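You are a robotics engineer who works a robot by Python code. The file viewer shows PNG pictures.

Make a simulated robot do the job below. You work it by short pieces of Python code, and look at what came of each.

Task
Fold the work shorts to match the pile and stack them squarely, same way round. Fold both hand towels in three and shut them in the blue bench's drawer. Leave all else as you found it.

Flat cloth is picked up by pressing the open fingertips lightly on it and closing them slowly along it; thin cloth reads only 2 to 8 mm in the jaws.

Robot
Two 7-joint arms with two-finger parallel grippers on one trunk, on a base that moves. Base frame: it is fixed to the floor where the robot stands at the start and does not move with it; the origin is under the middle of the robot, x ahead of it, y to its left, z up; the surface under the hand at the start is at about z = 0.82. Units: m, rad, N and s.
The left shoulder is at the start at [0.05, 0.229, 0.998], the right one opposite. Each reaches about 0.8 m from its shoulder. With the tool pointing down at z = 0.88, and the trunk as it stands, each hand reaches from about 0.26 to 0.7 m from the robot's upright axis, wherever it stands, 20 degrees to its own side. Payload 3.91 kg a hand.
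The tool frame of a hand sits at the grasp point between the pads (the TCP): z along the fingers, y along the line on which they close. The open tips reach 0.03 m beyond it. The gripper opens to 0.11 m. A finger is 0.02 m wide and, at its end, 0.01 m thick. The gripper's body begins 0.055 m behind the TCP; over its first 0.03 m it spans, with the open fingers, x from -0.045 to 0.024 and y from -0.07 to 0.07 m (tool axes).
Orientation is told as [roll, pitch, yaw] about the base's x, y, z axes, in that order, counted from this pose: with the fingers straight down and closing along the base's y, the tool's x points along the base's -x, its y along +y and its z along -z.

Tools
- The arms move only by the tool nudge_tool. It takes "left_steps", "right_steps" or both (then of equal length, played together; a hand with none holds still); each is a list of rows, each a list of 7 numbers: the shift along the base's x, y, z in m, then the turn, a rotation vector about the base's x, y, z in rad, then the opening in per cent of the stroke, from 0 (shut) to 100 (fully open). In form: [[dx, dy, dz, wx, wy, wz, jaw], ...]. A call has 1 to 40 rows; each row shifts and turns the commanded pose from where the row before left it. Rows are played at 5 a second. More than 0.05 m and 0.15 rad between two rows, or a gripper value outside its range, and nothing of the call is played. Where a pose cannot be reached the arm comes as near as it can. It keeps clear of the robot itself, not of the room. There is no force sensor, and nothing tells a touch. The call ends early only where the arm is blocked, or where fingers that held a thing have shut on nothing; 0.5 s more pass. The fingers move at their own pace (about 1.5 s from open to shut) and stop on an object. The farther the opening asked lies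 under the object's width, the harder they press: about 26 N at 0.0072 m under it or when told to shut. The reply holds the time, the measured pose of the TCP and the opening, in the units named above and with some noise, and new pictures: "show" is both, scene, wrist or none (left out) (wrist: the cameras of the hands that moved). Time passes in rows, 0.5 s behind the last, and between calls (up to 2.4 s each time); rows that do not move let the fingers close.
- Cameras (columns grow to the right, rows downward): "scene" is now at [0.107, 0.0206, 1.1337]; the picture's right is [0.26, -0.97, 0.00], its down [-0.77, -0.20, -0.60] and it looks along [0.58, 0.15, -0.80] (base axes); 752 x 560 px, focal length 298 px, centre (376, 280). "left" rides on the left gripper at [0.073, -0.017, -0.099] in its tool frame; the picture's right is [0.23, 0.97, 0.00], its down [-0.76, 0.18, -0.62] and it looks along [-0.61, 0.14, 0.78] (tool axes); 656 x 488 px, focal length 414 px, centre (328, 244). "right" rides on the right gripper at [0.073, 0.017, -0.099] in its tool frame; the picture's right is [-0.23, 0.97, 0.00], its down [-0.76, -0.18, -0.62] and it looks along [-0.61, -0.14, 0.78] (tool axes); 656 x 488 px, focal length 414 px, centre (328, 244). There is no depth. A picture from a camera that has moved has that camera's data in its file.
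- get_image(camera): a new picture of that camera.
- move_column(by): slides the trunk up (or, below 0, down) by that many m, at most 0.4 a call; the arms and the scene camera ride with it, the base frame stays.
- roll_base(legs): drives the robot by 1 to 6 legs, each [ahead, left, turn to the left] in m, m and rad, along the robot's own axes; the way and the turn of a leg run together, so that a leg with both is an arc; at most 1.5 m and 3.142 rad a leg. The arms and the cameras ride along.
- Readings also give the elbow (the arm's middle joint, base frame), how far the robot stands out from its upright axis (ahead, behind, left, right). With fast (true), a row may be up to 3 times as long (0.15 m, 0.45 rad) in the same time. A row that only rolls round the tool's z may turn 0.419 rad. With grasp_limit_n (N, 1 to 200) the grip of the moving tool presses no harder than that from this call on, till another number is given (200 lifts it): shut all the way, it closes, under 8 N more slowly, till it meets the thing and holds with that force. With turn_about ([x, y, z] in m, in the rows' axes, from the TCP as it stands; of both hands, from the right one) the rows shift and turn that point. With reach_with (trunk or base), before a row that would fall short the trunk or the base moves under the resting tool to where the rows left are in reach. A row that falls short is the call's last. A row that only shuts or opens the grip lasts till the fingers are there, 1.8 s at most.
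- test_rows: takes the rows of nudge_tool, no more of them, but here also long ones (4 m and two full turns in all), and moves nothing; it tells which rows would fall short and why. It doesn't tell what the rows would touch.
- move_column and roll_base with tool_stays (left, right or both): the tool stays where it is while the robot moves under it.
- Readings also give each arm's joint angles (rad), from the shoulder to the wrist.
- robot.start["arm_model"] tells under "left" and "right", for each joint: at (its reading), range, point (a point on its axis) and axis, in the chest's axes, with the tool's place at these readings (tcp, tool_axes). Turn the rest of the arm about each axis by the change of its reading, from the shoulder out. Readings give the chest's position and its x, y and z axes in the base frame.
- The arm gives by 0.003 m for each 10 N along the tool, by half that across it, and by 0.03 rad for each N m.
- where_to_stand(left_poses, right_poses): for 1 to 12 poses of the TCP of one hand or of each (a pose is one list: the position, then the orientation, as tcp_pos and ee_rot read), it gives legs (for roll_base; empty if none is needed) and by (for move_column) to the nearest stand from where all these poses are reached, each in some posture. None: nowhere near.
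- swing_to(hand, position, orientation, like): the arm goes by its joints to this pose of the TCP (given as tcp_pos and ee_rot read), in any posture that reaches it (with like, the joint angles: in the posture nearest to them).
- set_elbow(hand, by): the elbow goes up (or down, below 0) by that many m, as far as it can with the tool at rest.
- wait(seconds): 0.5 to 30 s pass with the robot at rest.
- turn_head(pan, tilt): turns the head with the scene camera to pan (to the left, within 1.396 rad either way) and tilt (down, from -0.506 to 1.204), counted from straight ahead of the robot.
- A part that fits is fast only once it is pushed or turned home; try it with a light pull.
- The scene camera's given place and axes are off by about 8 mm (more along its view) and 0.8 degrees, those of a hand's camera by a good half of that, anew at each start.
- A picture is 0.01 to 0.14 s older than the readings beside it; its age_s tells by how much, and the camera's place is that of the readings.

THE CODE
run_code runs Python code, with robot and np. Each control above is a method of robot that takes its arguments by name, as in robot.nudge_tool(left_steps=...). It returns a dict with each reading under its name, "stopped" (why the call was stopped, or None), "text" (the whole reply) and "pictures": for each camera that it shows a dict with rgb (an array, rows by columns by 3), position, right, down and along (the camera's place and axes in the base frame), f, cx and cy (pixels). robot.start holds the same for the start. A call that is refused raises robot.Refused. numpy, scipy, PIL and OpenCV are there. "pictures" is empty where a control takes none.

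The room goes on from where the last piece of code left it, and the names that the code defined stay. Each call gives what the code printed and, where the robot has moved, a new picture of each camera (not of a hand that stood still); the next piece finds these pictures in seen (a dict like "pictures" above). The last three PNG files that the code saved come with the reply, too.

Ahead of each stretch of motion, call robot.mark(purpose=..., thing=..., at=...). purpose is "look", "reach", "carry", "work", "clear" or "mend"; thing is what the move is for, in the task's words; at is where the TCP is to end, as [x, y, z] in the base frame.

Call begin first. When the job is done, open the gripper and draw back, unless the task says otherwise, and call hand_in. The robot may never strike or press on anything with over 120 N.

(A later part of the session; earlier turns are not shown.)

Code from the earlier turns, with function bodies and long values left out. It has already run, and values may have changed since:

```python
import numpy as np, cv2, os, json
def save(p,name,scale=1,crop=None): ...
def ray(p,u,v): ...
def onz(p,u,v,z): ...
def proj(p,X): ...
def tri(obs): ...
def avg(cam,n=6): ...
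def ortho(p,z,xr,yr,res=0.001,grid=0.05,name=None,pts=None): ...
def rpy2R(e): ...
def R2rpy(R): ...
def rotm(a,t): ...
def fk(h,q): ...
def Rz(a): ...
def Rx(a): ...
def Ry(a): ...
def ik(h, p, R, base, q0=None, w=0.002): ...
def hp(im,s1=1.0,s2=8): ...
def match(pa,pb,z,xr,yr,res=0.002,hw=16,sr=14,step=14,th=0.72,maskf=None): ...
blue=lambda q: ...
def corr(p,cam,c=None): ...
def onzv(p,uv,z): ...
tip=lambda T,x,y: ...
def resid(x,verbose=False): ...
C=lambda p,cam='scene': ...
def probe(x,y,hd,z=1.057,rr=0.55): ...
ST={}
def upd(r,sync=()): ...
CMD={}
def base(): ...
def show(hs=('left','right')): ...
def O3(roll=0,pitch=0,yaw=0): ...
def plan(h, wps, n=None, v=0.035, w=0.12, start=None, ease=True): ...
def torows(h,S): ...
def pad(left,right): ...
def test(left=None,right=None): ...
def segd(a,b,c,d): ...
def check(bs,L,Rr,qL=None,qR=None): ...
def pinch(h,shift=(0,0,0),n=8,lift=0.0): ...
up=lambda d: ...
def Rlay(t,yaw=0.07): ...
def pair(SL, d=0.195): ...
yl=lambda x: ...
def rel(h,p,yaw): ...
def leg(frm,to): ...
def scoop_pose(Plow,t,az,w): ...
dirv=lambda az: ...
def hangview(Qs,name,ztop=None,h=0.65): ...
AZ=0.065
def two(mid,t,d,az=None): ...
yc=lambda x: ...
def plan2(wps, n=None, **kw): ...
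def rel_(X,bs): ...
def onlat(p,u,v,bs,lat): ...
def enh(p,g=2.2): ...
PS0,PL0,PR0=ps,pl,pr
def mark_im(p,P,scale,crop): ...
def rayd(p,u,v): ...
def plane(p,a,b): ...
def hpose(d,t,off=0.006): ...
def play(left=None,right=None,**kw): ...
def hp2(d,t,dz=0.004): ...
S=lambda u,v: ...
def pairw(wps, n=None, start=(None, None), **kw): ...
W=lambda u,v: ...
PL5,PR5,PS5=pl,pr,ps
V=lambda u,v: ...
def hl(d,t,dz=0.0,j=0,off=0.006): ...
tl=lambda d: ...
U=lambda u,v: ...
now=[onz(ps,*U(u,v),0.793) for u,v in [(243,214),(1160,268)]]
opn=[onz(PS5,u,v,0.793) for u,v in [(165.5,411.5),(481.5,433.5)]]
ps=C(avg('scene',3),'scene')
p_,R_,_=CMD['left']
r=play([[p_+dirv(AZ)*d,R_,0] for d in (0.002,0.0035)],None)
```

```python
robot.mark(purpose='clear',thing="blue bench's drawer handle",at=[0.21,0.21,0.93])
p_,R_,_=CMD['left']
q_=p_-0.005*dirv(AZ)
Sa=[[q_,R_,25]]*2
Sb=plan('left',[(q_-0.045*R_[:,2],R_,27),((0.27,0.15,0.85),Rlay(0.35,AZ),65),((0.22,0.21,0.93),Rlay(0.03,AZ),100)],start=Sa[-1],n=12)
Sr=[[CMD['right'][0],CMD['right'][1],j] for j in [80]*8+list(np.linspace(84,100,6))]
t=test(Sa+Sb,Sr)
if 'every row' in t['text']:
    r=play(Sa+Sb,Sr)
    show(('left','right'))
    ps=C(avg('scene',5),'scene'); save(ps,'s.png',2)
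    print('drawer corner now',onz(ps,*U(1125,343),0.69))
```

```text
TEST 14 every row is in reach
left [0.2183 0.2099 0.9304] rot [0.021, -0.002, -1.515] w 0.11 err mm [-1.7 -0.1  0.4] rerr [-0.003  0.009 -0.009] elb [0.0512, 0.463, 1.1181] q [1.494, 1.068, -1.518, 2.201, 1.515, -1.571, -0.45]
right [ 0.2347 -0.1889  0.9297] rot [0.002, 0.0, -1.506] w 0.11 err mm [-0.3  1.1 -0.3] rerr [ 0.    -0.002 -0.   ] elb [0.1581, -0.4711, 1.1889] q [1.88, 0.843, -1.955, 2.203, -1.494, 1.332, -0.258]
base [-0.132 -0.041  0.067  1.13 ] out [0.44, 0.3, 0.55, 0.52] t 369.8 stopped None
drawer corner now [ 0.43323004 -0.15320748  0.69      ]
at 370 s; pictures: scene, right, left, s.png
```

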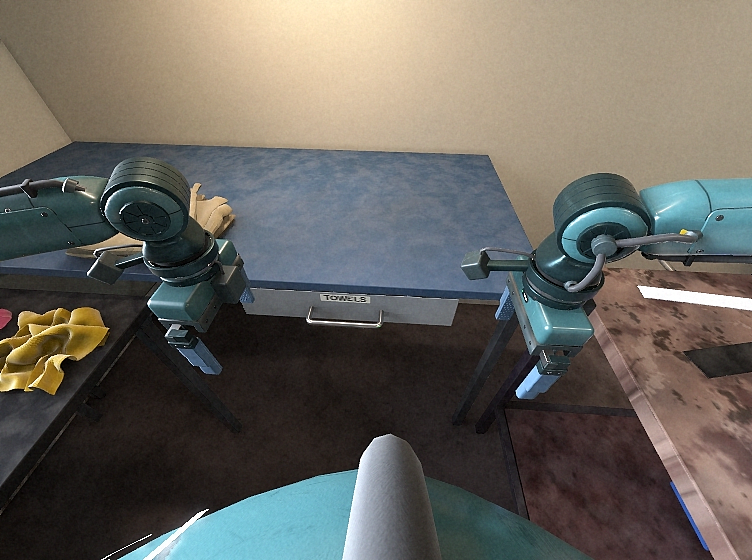

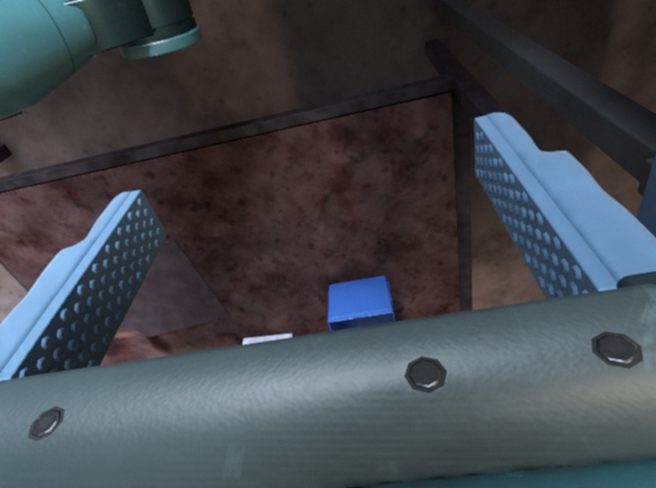

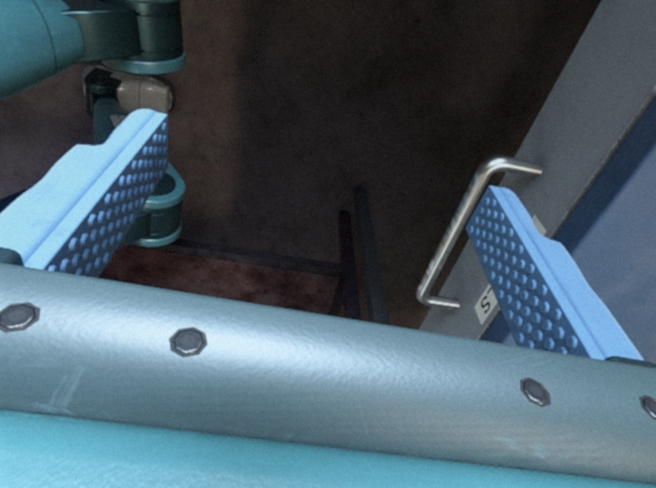

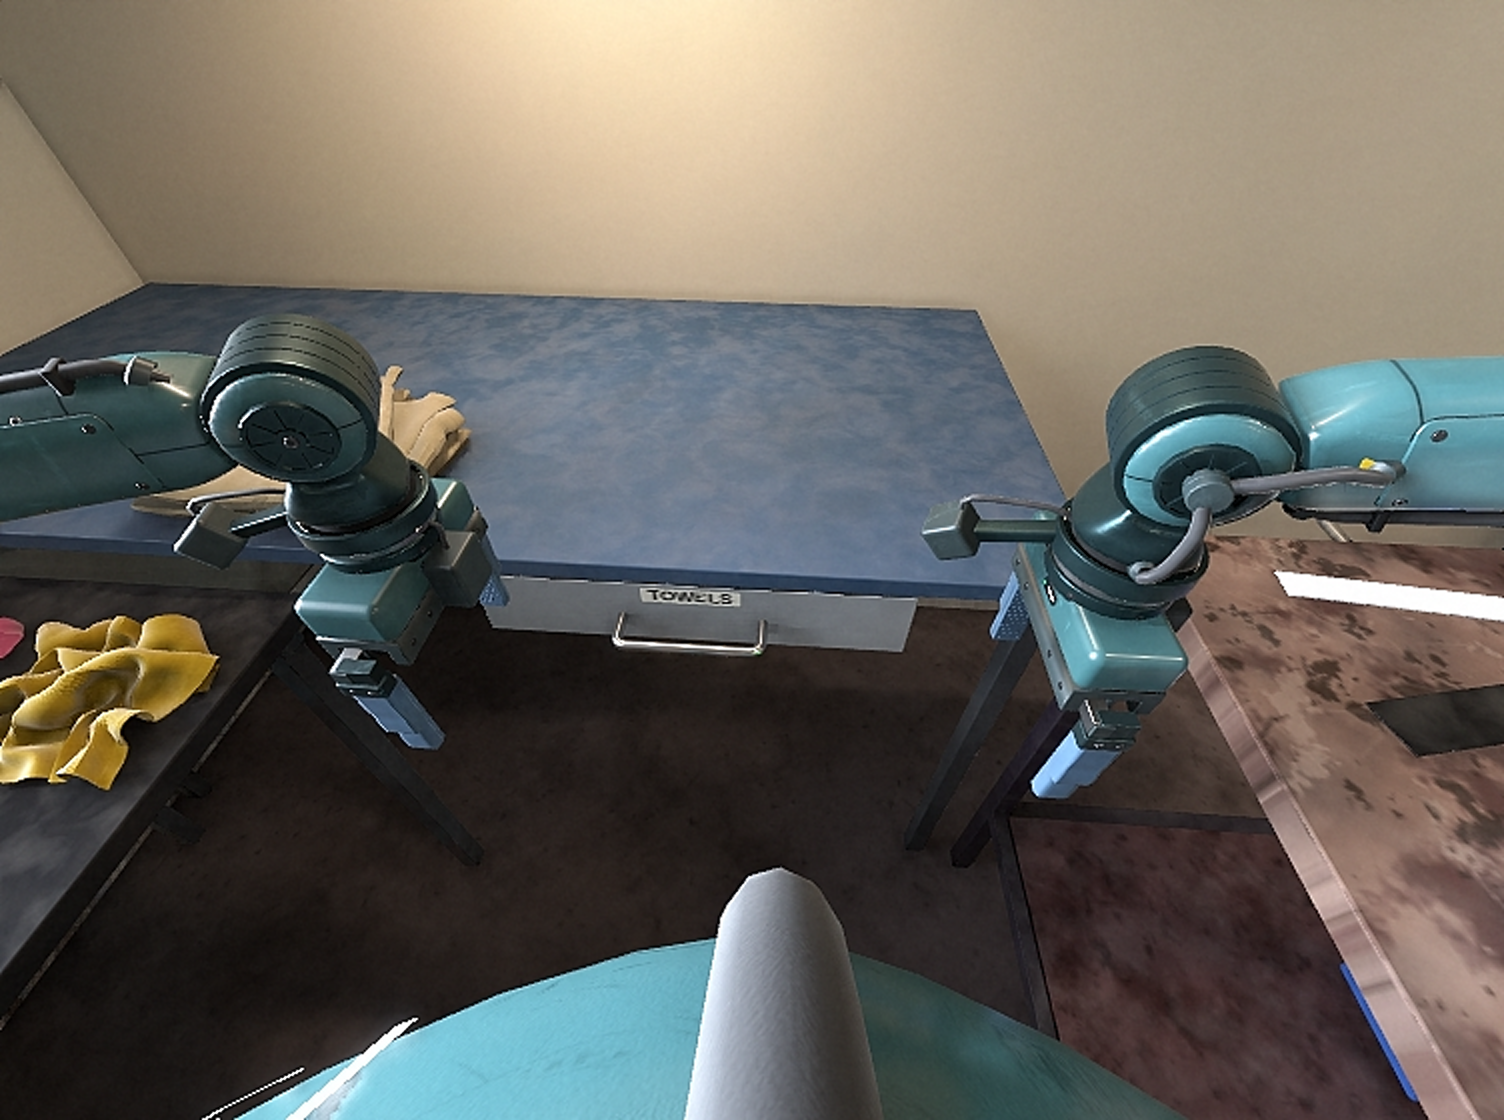

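Request:
hand_in()

```text
Handed in.
```

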